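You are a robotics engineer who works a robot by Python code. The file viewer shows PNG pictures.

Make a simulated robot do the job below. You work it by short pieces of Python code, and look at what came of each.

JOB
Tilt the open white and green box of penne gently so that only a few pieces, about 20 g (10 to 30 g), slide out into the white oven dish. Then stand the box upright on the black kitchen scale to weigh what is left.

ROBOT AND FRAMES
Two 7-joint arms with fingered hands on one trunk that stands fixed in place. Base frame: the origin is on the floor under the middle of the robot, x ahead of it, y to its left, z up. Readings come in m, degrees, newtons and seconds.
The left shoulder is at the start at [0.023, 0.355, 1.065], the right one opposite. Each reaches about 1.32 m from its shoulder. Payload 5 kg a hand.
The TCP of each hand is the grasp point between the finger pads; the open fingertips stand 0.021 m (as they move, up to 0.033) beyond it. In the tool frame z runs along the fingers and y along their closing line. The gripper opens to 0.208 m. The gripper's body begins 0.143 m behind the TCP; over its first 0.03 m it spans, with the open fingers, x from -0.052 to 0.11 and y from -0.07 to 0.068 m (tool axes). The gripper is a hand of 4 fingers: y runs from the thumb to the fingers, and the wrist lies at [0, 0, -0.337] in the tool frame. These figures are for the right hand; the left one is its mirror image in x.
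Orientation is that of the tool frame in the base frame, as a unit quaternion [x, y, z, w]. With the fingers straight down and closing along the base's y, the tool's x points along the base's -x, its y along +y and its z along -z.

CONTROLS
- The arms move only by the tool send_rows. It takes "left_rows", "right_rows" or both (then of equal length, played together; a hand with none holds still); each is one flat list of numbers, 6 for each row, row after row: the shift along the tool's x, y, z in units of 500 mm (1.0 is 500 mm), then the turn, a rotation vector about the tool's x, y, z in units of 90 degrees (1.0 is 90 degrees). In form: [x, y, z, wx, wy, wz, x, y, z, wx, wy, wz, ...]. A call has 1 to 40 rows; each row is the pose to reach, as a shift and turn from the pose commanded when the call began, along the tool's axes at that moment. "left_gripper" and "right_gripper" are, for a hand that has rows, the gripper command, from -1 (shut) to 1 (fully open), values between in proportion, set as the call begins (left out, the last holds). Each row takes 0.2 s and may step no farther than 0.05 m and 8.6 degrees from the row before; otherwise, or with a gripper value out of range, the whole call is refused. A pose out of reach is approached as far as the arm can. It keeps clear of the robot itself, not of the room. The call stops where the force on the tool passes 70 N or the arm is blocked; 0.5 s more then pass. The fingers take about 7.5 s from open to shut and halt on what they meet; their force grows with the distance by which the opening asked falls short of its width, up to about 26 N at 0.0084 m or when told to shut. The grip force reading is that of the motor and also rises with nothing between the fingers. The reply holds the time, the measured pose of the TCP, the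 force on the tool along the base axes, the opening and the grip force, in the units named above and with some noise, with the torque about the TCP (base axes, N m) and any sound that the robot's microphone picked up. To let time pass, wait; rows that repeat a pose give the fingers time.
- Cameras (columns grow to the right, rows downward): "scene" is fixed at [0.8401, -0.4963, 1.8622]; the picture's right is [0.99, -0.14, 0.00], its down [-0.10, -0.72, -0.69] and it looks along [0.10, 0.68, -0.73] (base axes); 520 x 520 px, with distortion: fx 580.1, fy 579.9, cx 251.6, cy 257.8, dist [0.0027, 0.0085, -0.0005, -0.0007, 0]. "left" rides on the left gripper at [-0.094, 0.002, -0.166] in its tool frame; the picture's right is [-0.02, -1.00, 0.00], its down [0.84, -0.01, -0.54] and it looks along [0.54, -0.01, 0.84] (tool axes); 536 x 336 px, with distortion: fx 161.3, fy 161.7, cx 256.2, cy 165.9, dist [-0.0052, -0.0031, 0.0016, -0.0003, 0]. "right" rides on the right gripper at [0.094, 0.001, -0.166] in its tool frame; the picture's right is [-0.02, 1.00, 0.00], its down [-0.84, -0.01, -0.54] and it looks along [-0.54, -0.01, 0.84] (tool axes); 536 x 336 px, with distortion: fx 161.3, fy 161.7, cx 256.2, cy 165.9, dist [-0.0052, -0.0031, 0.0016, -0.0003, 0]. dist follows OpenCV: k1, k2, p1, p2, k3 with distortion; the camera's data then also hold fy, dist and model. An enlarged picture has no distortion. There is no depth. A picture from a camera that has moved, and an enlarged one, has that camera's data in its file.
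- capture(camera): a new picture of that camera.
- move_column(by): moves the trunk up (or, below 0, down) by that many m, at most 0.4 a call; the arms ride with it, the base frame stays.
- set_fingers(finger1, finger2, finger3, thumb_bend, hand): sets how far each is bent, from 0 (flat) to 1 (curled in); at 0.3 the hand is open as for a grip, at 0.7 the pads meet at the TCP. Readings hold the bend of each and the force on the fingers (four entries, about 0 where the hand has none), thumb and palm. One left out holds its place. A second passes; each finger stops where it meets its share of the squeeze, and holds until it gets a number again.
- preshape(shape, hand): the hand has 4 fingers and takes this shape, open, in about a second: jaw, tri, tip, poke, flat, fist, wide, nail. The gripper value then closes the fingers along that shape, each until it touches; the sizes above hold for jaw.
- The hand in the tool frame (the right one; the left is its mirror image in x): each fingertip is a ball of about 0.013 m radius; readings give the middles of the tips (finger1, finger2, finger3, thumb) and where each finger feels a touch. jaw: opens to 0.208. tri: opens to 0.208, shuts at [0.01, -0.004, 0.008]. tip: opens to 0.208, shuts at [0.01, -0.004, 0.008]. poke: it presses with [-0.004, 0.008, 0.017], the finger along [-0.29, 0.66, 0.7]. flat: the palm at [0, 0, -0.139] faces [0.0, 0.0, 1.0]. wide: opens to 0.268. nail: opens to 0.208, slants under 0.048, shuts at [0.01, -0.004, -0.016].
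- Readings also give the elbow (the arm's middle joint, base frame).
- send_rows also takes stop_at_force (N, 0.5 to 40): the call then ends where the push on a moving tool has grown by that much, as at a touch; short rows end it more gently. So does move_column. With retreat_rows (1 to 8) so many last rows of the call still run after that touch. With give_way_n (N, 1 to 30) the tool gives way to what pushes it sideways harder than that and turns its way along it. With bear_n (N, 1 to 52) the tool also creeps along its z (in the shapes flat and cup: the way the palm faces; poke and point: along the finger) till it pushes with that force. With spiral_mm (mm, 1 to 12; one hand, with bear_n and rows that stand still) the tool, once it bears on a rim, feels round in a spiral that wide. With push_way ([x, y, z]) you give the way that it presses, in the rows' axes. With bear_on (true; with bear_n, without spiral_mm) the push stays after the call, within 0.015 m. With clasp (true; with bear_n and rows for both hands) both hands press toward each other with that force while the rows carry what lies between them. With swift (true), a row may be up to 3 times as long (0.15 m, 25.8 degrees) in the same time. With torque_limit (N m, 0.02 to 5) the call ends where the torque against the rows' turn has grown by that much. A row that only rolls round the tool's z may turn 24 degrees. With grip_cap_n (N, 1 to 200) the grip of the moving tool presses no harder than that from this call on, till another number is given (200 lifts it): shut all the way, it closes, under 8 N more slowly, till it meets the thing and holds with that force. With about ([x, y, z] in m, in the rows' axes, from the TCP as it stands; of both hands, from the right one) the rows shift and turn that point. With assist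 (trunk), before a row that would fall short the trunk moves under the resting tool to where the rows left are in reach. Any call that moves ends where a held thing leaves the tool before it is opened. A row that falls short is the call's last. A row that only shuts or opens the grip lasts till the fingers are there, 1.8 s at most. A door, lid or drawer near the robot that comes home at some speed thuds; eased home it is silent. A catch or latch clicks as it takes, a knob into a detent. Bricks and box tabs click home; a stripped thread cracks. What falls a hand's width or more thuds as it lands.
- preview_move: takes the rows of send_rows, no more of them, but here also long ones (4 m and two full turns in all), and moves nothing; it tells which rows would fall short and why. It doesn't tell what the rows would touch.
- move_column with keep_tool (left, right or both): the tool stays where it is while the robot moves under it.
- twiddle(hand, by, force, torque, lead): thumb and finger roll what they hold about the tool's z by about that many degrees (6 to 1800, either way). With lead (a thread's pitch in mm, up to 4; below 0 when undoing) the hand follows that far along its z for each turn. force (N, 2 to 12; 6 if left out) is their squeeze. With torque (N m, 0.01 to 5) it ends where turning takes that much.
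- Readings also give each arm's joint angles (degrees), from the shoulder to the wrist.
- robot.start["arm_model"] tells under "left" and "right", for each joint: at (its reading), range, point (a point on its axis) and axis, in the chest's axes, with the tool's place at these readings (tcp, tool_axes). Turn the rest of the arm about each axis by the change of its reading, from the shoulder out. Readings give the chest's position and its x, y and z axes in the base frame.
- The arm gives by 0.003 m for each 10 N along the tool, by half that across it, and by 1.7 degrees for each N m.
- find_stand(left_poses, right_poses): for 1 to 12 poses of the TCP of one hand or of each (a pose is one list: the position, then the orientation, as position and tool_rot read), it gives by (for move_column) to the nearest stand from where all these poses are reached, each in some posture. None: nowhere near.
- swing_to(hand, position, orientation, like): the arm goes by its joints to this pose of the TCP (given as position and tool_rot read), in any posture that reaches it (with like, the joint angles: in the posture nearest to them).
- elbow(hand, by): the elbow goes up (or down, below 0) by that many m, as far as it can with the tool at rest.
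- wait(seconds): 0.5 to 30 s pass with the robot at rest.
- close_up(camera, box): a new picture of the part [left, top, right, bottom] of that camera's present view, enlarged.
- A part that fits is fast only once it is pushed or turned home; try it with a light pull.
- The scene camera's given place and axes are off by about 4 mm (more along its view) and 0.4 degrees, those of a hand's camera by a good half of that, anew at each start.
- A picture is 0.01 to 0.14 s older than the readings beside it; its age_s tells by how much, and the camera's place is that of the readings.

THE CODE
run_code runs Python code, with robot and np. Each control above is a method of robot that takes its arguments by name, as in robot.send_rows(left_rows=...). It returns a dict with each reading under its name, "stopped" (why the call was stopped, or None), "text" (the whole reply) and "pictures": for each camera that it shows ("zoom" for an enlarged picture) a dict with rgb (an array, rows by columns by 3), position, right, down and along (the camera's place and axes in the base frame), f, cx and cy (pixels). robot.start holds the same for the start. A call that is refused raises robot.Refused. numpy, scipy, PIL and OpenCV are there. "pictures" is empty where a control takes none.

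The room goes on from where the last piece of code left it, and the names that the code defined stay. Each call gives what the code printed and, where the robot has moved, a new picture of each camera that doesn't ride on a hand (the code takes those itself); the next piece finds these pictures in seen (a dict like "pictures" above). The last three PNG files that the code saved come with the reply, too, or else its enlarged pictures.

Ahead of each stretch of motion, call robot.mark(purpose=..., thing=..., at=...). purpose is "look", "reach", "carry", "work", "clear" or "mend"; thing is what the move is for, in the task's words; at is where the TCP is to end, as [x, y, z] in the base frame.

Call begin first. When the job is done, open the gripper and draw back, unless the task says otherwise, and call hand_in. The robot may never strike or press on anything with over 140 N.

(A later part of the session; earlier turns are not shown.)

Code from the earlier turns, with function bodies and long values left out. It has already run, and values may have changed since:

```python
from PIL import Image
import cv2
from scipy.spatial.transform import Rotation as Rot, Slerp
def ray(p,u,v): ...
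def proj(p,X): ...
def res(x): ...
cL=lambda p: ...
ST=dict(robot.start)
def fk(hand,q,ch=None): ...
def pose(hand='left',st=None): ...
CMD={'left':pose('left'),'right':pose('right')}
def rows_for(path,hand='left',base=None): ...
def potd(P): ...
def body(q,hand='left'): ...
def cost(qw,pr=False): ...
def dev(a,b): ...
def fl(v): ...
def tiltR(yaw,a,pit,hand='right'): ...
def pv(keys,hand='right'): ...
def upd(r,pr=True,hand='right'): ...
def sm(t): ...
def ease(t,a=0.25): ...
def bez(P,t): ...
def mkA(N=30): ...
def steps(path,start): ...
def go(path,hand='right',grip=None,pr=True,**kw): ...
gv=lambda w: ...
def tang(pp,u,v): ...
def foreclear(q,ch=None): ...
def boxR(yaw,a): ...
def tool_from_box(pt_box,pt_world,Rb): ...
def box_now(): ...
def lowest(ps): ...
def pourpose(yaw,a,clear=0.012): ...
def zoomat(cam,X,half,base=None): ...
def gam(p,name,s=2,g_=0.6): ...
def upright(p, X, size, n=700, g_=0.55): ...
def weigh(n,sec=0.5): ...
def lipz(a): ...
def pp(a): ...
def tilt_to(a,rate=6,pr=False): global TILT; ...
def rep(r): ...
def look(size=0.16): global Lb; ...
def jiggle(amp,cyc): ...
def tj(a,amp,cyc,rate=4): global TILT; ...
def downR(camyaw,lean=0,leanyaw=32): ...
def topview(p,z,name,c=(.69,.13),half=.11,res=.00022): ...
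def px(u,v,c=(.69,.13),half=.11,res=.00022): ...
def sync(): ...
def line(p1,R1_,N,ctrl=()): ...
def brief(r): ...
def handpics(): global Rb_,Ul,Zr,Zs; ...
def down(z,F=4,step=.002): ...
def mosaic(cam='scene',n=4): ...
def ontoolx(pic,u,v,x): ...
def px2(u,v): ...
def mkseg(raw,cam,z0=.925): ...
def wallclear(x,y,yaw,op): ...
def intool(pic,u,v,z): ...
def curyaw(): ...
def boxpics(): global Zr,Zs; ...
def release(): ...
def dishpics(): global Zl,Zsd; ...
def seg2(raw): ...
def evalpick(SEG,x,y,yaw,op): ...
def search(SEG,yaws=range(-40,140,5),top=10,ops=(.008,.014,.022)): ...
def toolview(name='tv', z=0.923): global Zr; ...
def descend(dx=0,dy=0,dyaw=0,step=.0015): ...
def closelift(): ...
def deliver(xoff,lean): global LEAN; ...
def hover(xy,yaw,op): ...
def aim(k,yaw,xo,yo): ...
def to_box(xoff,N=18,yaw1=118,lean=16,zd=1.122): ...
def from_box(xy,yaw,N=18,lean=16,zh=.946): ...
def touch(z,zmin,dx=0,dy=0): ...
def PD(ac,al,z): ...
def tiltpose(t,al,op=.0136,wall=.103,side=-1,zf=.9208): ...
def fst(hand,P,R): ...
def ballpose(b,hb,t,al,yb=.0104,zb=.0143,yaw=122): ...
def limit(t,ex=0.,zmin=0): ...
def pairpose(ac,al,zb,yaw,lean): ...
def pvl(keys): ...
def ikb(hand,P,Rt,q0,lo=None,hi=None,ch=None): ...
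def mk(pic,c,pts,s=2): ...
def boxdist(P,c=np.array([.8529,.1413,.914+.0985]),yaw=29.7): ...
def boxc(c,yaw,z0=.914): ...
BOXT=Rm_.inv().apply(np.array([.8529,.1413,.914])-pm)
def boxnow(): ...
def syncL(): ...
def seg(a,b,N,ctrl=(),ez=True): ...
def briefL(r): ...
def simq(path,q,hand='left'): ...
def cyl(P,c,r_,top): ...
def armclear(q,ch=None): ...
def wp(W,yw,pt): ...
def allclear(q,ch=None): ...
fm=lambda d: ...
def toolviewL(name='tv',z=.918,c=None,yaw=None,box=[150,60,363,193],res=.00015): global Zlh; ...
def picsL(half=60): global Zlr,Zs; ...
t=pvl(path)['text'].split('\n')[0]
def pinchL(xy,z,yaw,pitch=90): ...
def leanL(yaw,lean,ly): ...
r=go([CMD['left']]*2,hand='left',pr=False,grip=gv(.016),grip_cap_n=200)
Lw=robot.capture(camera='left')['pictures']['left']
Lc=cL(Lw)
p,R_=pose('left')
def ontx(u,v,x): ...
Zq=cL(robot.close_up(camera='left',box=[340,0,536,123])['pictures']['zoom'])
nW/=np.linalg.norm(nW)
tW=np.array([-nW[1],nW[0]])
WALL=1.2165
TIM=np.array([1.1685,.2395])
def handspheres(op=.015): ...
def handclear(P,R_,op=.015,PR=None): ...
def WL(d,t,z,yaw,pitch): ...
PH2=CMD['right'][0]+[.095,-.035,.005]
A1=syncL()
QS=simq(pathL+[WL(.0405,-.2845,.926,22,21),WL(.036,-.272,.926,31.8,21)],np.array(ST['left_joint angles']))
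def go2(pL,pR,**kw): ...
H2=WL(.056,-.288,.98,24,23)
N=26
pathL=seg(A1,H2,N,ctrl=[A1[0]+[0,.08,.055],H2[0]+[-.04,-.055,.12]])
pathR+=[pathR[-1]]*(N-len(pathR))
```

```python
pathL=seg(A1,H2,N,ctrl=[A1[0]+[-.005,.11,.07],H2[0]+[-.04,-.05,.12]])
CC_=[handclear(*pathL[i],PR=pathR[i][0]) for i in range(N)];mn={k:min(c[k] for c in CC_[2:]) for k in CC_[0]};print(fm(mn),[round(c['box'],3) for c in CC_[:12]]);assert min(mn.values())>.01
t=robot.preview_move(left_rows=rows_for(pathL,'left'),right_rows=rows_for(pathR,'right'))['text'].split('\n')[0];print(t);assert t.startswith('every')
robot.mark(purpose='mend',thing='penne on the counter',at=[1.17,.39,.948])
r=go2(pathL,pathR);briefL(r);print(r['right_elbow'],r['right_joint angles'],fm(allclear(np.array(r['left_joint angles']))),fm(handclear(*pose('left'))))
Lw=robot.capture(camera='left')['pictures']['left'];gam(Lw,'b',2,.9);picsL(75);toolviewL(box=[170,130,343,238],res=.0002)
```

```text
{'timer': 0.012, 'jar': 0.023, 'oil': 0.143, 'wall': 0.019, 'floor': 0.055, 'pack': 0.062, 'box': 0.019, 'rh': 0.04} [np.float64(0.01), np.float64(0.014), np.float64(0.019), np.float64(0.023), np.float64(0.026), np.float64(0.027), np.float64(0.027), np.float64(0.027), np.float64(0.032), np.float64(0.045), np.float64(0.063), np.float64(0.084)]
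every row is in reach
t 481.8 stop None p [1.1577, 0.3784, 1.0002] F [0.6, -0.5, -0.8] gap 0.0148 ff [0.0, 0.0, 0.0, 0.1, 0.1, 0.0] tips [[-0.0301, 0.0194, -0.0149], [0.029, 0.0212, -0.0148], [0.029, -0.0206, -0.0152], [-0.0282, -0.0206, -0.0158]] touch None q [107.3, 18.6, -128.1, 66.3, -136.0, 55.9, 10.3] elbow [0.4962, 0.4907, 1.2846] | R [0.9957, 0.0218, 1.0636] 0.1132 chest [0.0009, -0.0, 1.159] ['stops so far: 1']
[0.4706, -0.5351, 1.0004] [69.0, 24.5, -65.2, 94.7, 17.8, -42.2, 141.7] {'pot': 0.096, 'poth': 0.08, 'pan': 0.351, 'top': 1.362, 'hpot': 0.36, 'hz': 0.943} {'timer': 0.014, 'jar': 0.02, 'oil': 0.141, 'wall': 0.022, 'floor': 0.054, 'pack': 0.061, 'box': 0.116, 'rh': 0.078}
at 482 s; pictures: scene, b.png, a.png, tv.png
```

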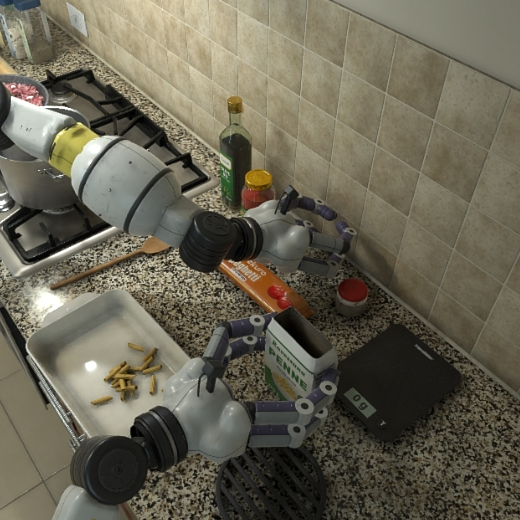

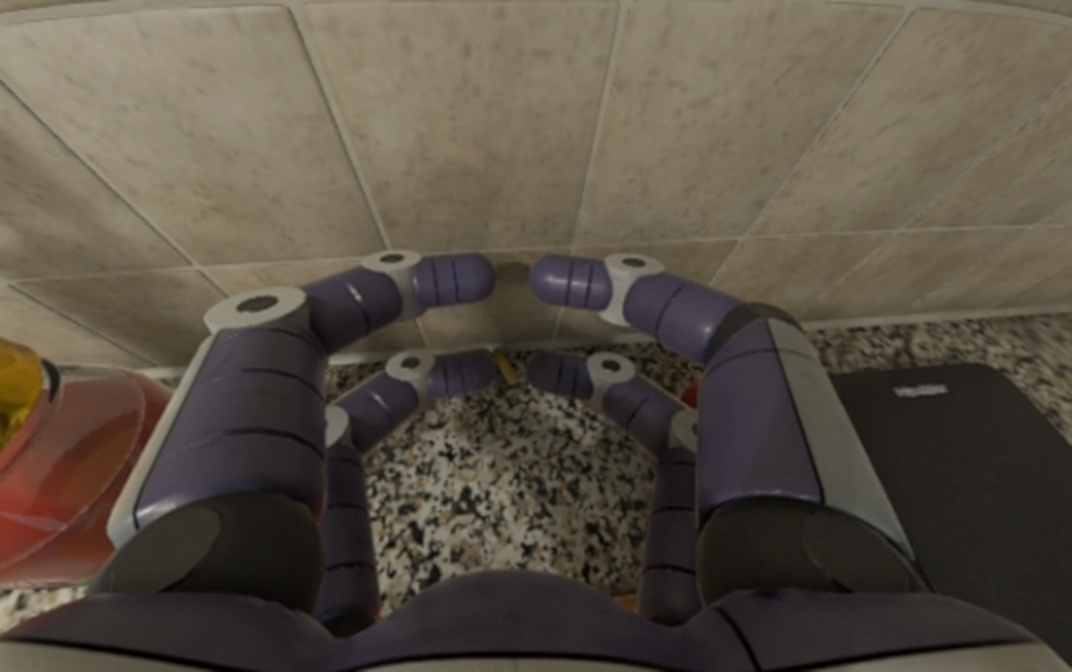

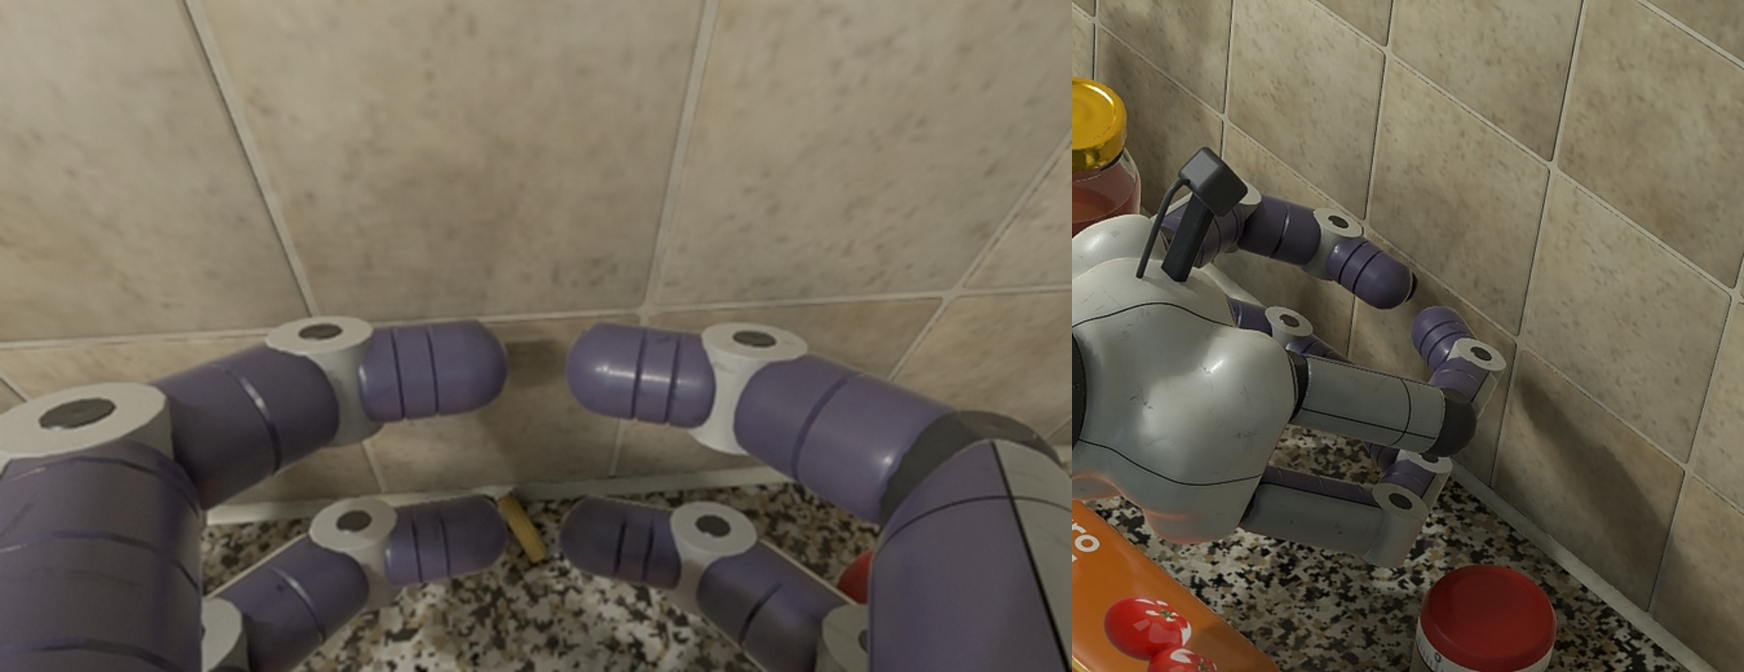

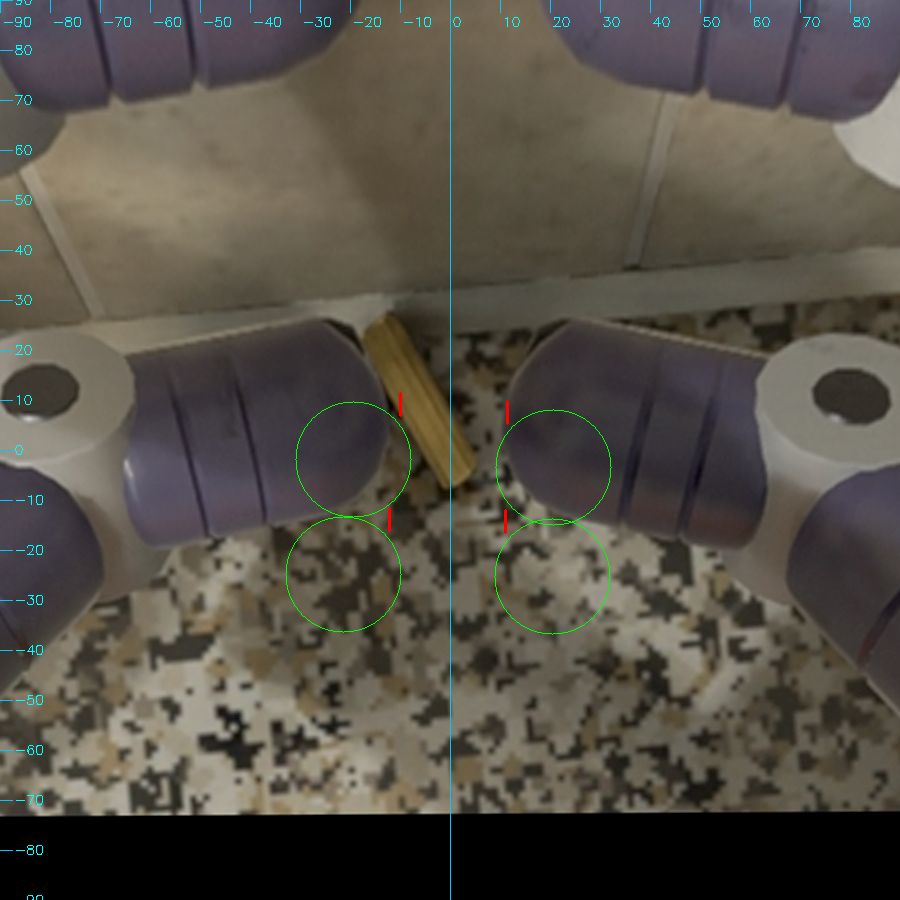

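```python
p,R_=pose('left');ey=-R_.apply([0,1,0]);print('yaw',np.degrees(np.arctan2(ey[0],-ey[1])),'roll',np.degrees(np.arcsin(ey[2])),'pitch',np.degrees(np.arcsin(-R_.apply([0,0,1])[2])))
Zs=zoomat('scene',np.array([1.14,.32,.975]),48);im=cv2.resize(Zs['rgb'],None,fx=2,fy=2,interpolation=cv2.INTER_CUBIC)
for sx in(-1,1):
    for y_,z_,r_ in((.0205,-.0155,.0118),(.0565,-.022,.012),(.088,-.068,.015)):
        Q=p+R_.apply([sx*.029,-y_,z_]);u,v=proj(Zs,Q)[0]*2;cv2.circle(im,(int(u),int(v)),int(2*Zs['f']*r_/np.linalg.norm(Q-Zs['position'])),(0,255,0),1)
for z_ in(.914,.968):
    Q=np.array([[*(TIM+.03*np.array([np.cos(a),np.sin(a)])),z_] for a in np.linspace(0,2*np.pi,40)]);cv2.polylines(im,[np.int32(proj(Zs,Q)*2)],True,(0,255,255),1)
Image.fromarray(im).save('a.png')
ex2=np.array([-ey[1],ey[0]]);f2=lambda x_,y_:p[:2]+x_*ex2+y_*ey[:2]
w1,w2=f2(.024,-.09),f2(.040,.09);tW=(w1-w2)/np.linalg.norm(w1-w2);nW=np.array([tW[1],-tW[0]]);WALL=w1@nW-.0005;print(np.degrees(np.arctan2(nW[1],nW[0])),WALL)
for nm,Q in(('near',f2(-.005,.002)),('far',f2(.026,-.0145)),('tim',TIM),('ball',(p+R_.apply([.029,0,-.0155]))[:2])): print(nm,Q,WALL-Q@nW,Q@tW)
```

```text
yaw 24.26389968233771 roll -0.28654393999309363 pitch 23.045445579265863
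29.343507542352295 1.2259708607268103
near [1.154  0.3745] 0.036531304179854285 -0.23902366405195222
far [1.1754 0.4023] 0.004192550200913914 -0.2253333701874934
tim [1.1685 0.2395] 0.09002677719146335 -0.36384548792178406
ball [1.1343 0.368 ] 0.05687969446357921 -0.2351035388340876
at 482 s; pictures: a.png
```

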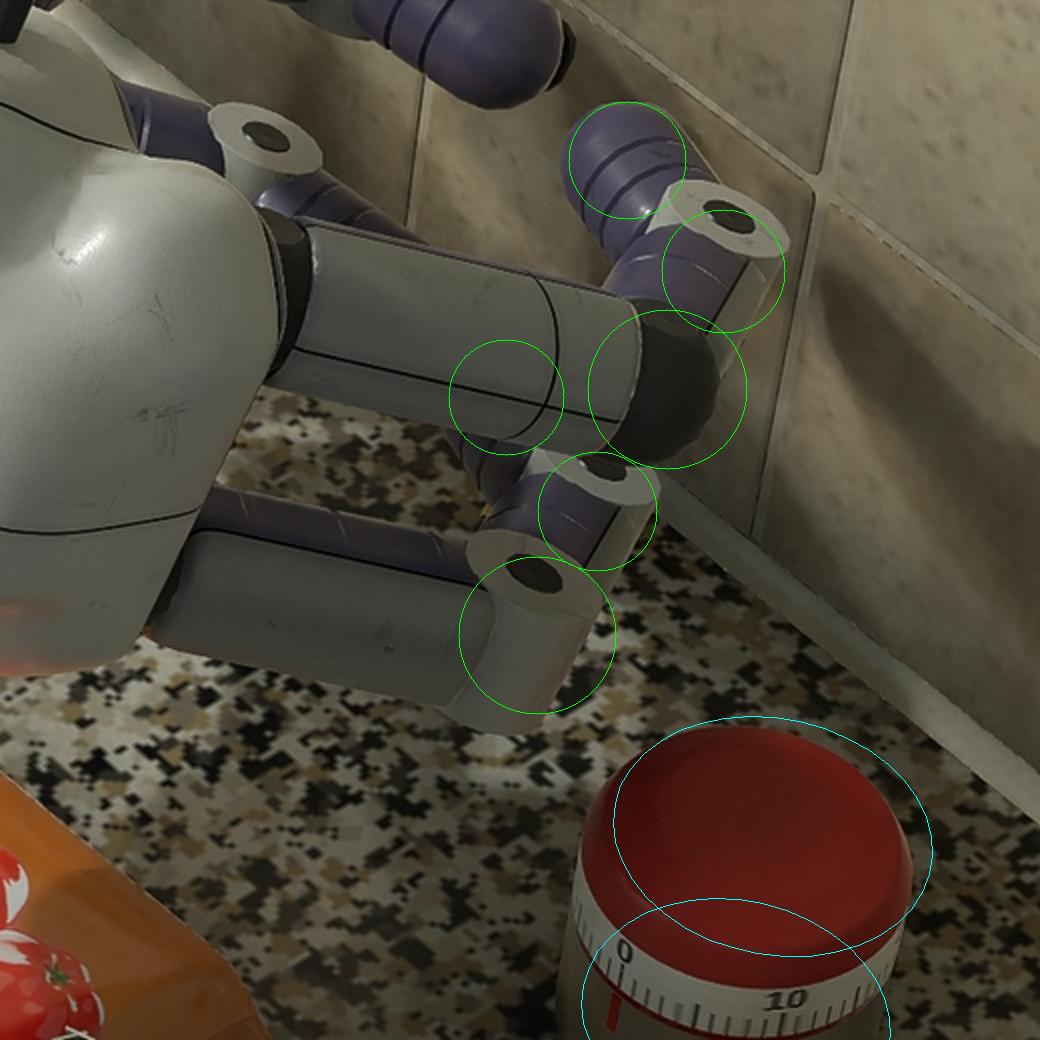

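```python
TIM=np.array([1.164,.2385])
A1=syncL();K1=WL(.043,-.230,.95,23.5,21);K2=WL(.041,-.2305,.932,23.5,21)
path=seg(A1,K1,8,ctrl=[WL(.044,-.230,.978,23.5,22)[0]],ez=False)+seg(K1,K2,5,ez=False)
for ps_ in path+[WL(.041,-.2305,.926,23.5,21),WL(.0355,-.226,.926,29.3,21)]: print(fm(handclear(*ps_)))
assert min(handclear(*ps_)['timer'] for ps_ in path)>.005
r=go(path,hand='left',pr=False,stop_at_force=2.5);briefL(r);print(fm(allclear(np.array(r['left_joint angles']))),fm(handclear(*pose('left'))))
def whereL():
    p,R_=pose('left');Q=p+R_.apply([.029,0,-.0155]);ey=-R_.apply([0,1,0]);print('d %.4f t %.4f z %.4f yaw %.1f roll %.1f pitch %.1f'%(WALL-Q[:2]@nW,Q[:2]@tW,Q[2],np.degrees(np.arctan2(ey[0],-ey[1])),np.degrees(np.arcsin(ey[2])),np.degrees(np.arcsin(-R_.apply([0,0,1])[2]))))
whereL();picsL(75);toolviewL(box=[170,120,343,228],res=.00015)
```

```text
{'timer': 0.013, 'jar': 0.019, 'oil': 0.139, 'wall': 0.018, 'floor': 0.053, 'pack': 0.061, 'box': 0.12, 'rh': 0.082}
{'timer': 0.011, 'jar': 0.019, 'oil': 0.138, 'wall': 0.015, 'floor': 0.052, 'pack': 0.06, 'box': 0.121, 'rh': 0.083}
{'timer': 0.01, 'jar': 0.018, 'oil': 0.137, 'wall': 0.013, 'floor': 0.049, 'pack': 0.058, 'box': 0.122, 'rh': 0.084}
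{'timer': 0.008, 'jar': 0.018, 'oil': 0.137, 'wall': 0.012, 'floor': 0.046, 'pack': 0.055, 'box': 0.123, 'rh': 0.085}
{'timer': 0.006, 'jar': 0.018, 'oil': 0.136, 'wall': 0.01, 'floor': 0.042, 'pack': 0.051, 'box': 0.124, 'rh': 0.085}
{'timer': 0.005, 'jar': 0.018, 'oil': 0.136, 'wall': 0.009, 'floor': 0.037, 'pack': 0.047, 'box': 0.125, 'rh': 0.086}
{'timer': 0.005, 'jar': 0.018, 'oil': 0.136, 'wall': 0.009, 'floor': 0.031, 'pack': 0.041, 'box': 0.126, 'rh': 0.086}
{'timer': 0.005, 'jar': 0.018, 'oil': 0.135, 'wall': 0.008, 'floor': 0.025, 'pack': 0.035, 'box': 0.126, 'rh': 0.086}
{'timer': 0.005, 'jar': 0.018, 'oil': 0.136, 'wall': 0.008, 'floor': 0.021, 'pack': 0.031, 'box': 0.126, 'rh': 0.087}
{'timer': 0.005, 'jar': 0.019, 'oil': 0.136, 'wall': 0.008, 'floor': 0.017, 'pack': 0.028, 'box': 0.126, 'rh': 0.087}
{'timer': 0.004, 'jar': 0.019, 'oil': 0.136, 'wall': 0.007, 'floor': 0.014, 'pack': 0.025, 'box': 0.126, 'rh': 0.087}
{'timer': 0.004, 'jar': 0.019, 'oil': 0.136, 'wall': 0.007, 'floor': 0.01, 'pack': 0.021, 'box': 0.126, 'rh': 0.087}
{'timer': 0.004, 'jar': 0.019, 'oil': 0.136, 'wall': 0.006, 'floor': 0.007, 'pack': 0.018, 'box': 0.126, 'rh': 0.088}
{'timer': 0.004, 'jar': 0.019, 'oil': 0.136, 'wall': 0.006, 'floor': 0.001, 'pack': 0.012, 'box': 0.126, 'rh': 0.089}
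{'timer': 0.004, 'jar': 0.018, 'oil': 0.136, 'wall': 0.003, 'floor': 0.001, 'pack': 0.012, 'box': 0.101, 'rh': 0.066}
Traceback (most recent call last):
  File "code135", line 5, in <module>
    assert min(handclear(*ps_)['timer'] for ps_ in path)>.005
           ^^^^^^^^^^^^^^^^^^^^^^^^^^^^^^^^^^^^^^^^^^^^^^^^^^
AssertionError
at 482 s; pictures: none, as the robot has not moved
```

```python
K0=WL(.047,-.2295,.968,20.7,22);K1=WL(.043,-.229,.95,20.7,21);K2=WL(.041,-.229,.933,20.7,21)
path=seg(A1,K0,4,ez=False)+seg(K0,K1,4,ez=False)+seg(K1,K2,5,ez=False)
CC_=[handclear(*ps_) for ps_ in path];mn={k:min(c[k] for c in CC_) for k in CC_[0]};print(fm(mn));assert mn['timer']>.0065 and mn['jar']>.008
r=go(path,hand='left',pr=False,stop_at_force=2.5);briefL(r);print(fm(allclear(np.array(r['left_joint angles']))),fm(handclear(*pose('left'))))
def whereL():
    p,R_=pose('left');Q=p+R_.apply([.029,0,-.0155]);ey=-R_.apply([0,1,0]);print('d %.4f t %.4f z %.4f yaw %.1f roll %.1f pitch %.1f'%(WALL-Q[:2]@nW,Q[:2]@tW,Q[2],np.degrees(np.arctan2(ey[0],-ey[1])),np.degrees(np.arcsin(ey[2])),np.degrees(np.arcsin(-R_.apply([0,0,1])[2]))))
whereL();picsL(75);toolviewL(box=[170,120,343,228],res=.00015)
```

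```text
{'timer': 0.009, 'jar': 0.016, 'oil': 0.133, 'wall': 0.006, 'floor': 0.008, 'pack': 0.019, 'box': 0.124, 'rh': 0.085}
t 484.7 stop None p [1.1682, 0.3886, 0.9542] F [0.3, 0.6, 0.5] gap 0.0148 ff [0.0, 0.0, 0.0, 0.0, 0.0, 0.0] tips [[-0.0301, 0.0194, -0.0149], [0.029, 0.0212, -0.0148], [0.029, -0.0206, -0.0152], [-0.0282, -0.0206, -0.0158]] touch None q [103.9, 20.2, -128.8, 66.2, -143.6, 51.8, 14.4] elbow [0.5001, 0.5037, 1.2536] | R [0.9957, 0.0217, 1.0637] 0.1132 chest [0.0009, -0.0, 1.159] ['stops so far: 1']
{'pot': 0.061, 'poth': 0.04, 'pan': 0.327, 'top': 1.333, 'hpot': 0.351, 'hz': 0.9} {'timer': 0.008, 'jar': 0.019, 'oil': 0.134, 'wall': 0.006, 'floor': 0.007, 'pack': 0.019, 'box': 0.138, 'rh': 0.1}
d 0.0419 t -0.2300 z 0.9328 yaw 21.0 roll -0.3 pitch 21.2
at 485 s; pictures: scene, a.png, tv.png
```

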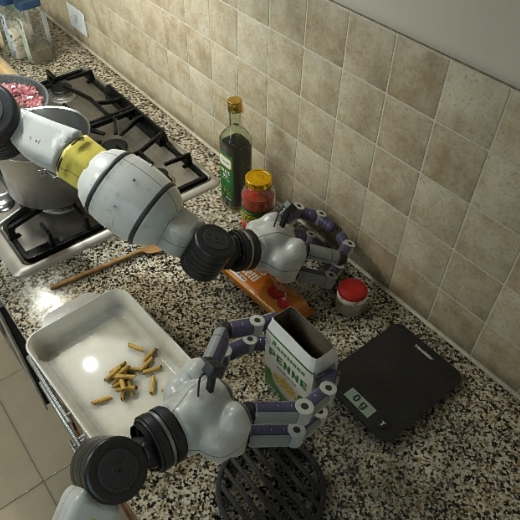

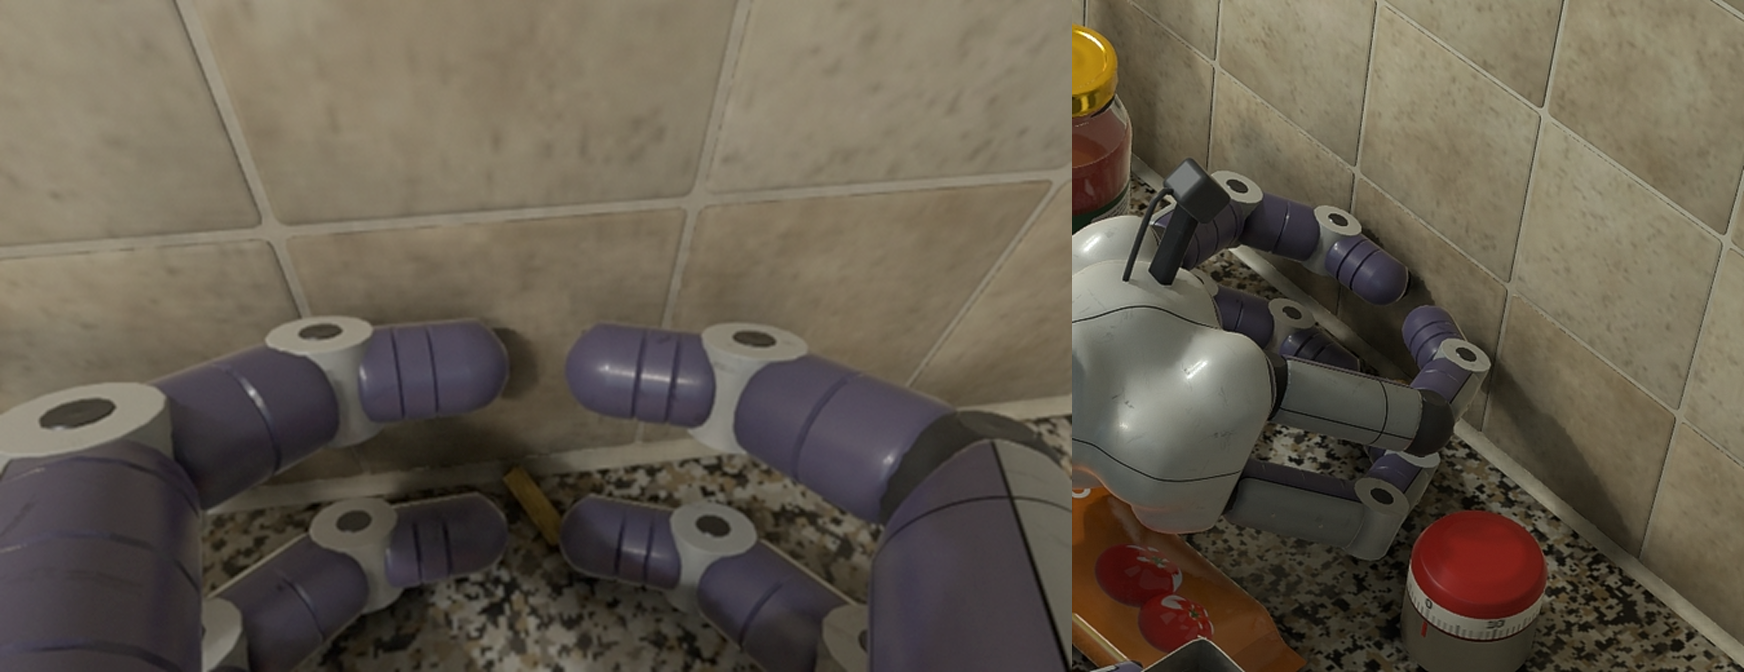

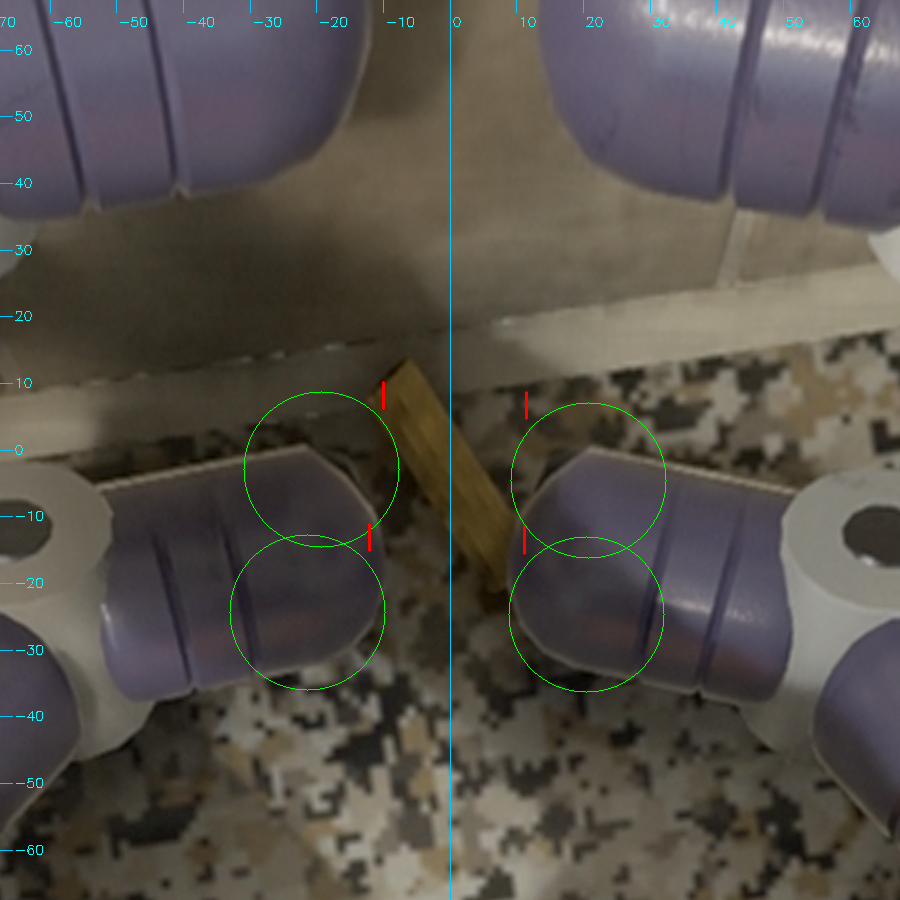

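```python
A1=syncL();K3=WL(.042,-.2305,.9265,21,21);K4=WL(.040,-.2245,.926,23,20.5);K5=WL(.0345,-.2215,.926,29.3,20)
path=seg(A1,K3,4,ez=False)+seg(K3,K4,4,ez=False)+seg(K4,K5,7,ez=False)
CC_=[handclear(*ps_) for ps_ in path];mn={k:min(c[k] for c in CC_) for k in CC_[0]};print(fm(mn));assert mn['timer']>.006 and mn['jar']>.008
r=go(path,hand='left',pr=False,stop_at_force=3);briefL(r);print(fm(allclear(np.array(r['left_joint angles']))),fm(handclear(*pose('left'))))
whereL();picsL(75);toolviewL(box=[170,120,343,228],res=.00015)
```

```text
{'timer': 0.007, 'jar': 0.014, 'oil': 0.13, 'wall': 0.003, 'floor': 0.001, 'pack': 0.009, 'box': 0.106, 'rh': 0.071}
t 488.2 stop None p [1.1678, 0.4036, 0.9492] F [-0.3, -0.2, -0.5] gap 0.0157 ff [0.0, 0.4, 0.9, 0.0, 0.0, 0.0] tips [[-0.0288, 0.0214, -0.0144], [0.0291, 0.0209, -0.0158], [0.0283, -0.0207, -0.0161], [-0.0282, -0.0206, -0.0158]] touch [None, None, [0.0414, -0.0209, -0.0116], None] q [101.8, 15.8, -129.1, 60.4, -140.2, 58.9, 15.8] elbow [0.5121, 0.4673, 1.2395] | R [0.9958, 0.0216, 1.0636] 0.1132 chest [0.0009, 0.0001, 1.1608] ['stops so far: 1']
{'pot': 0.074, 'poth': 0.051, 'pan': 0.353, 'top': 1.319, 'hpot': 0.369, 'hz': 0.894} {'timer': 0.009, 'jar': 0.013, 'oil': 0.131, 'wall': 0.003, 'floor': 0.002, 'pack': 0.011, 'box': 0.104, 'rh': 0.069}
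d 0.0348 t -0.2204 z 0.9274 yaw 29.5 roll -0.5 pitch 20.3
at 489 s; pictures: scene, a.png, tv.png
```

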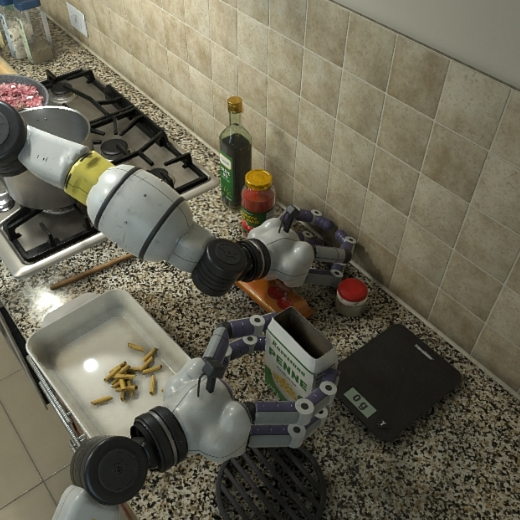

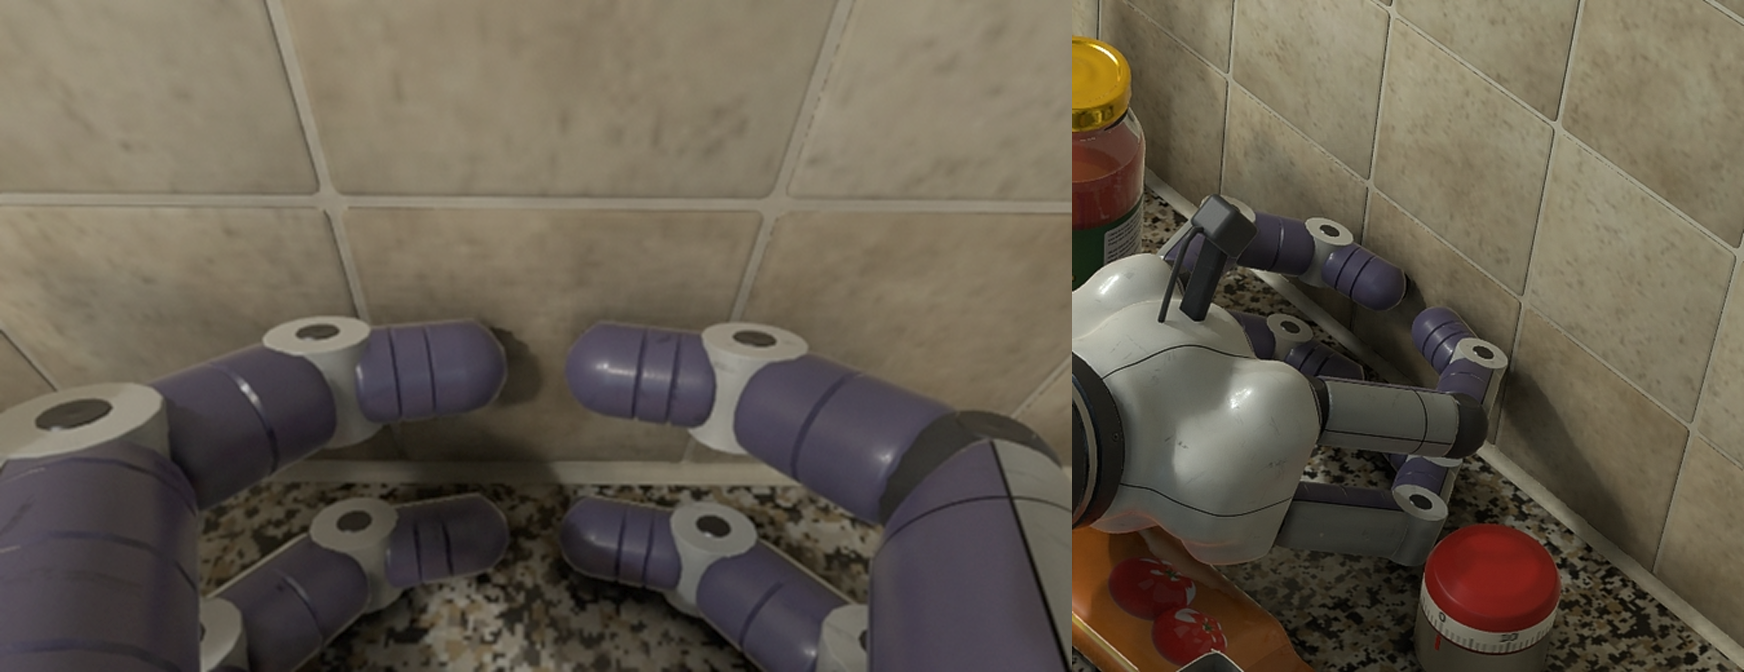

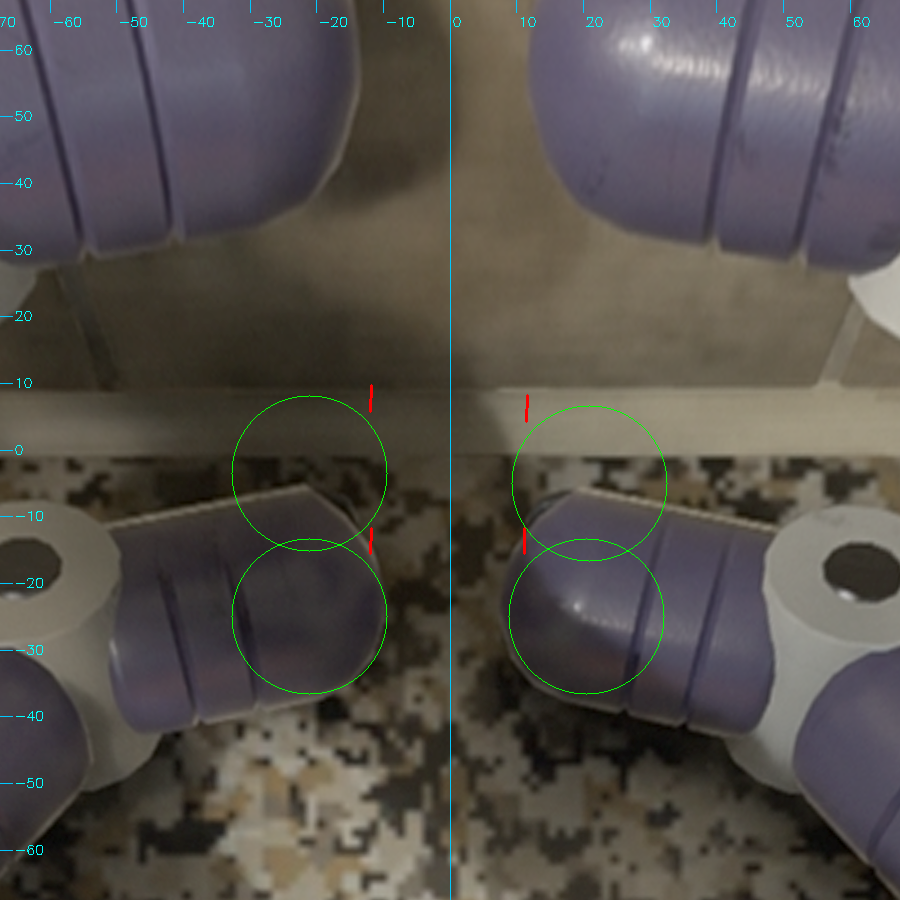

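```python
MO2=mosaic();print(MO2.shape)
Image.fromarray(MO2[700:1900,600:2080]).save('a.png')
Lw=robot.capture(camera='left')['pictures']['left'];Rw_=robot.capture(camera='right')['pictures']['right']
g2=lambda a:(255*(cv2.resize(a,None,fx=2,fy=2,interpolation=cv2.INTER_CUBIC)/255.)**.75).astype(np.uint8)
Image.fromarray(np.vstack([g2(Lw['rgb']),g2(Rw_['rgb'])])).save('b.png')
Image.fromarray(cv2.resize(MO2,(1500,1500),interpolation=cv2.INTER_AREA)).save('c.png')
```

```text
(2080, 2080, 3)
at 489 s; pictures: a.png, b.png, c.png
```

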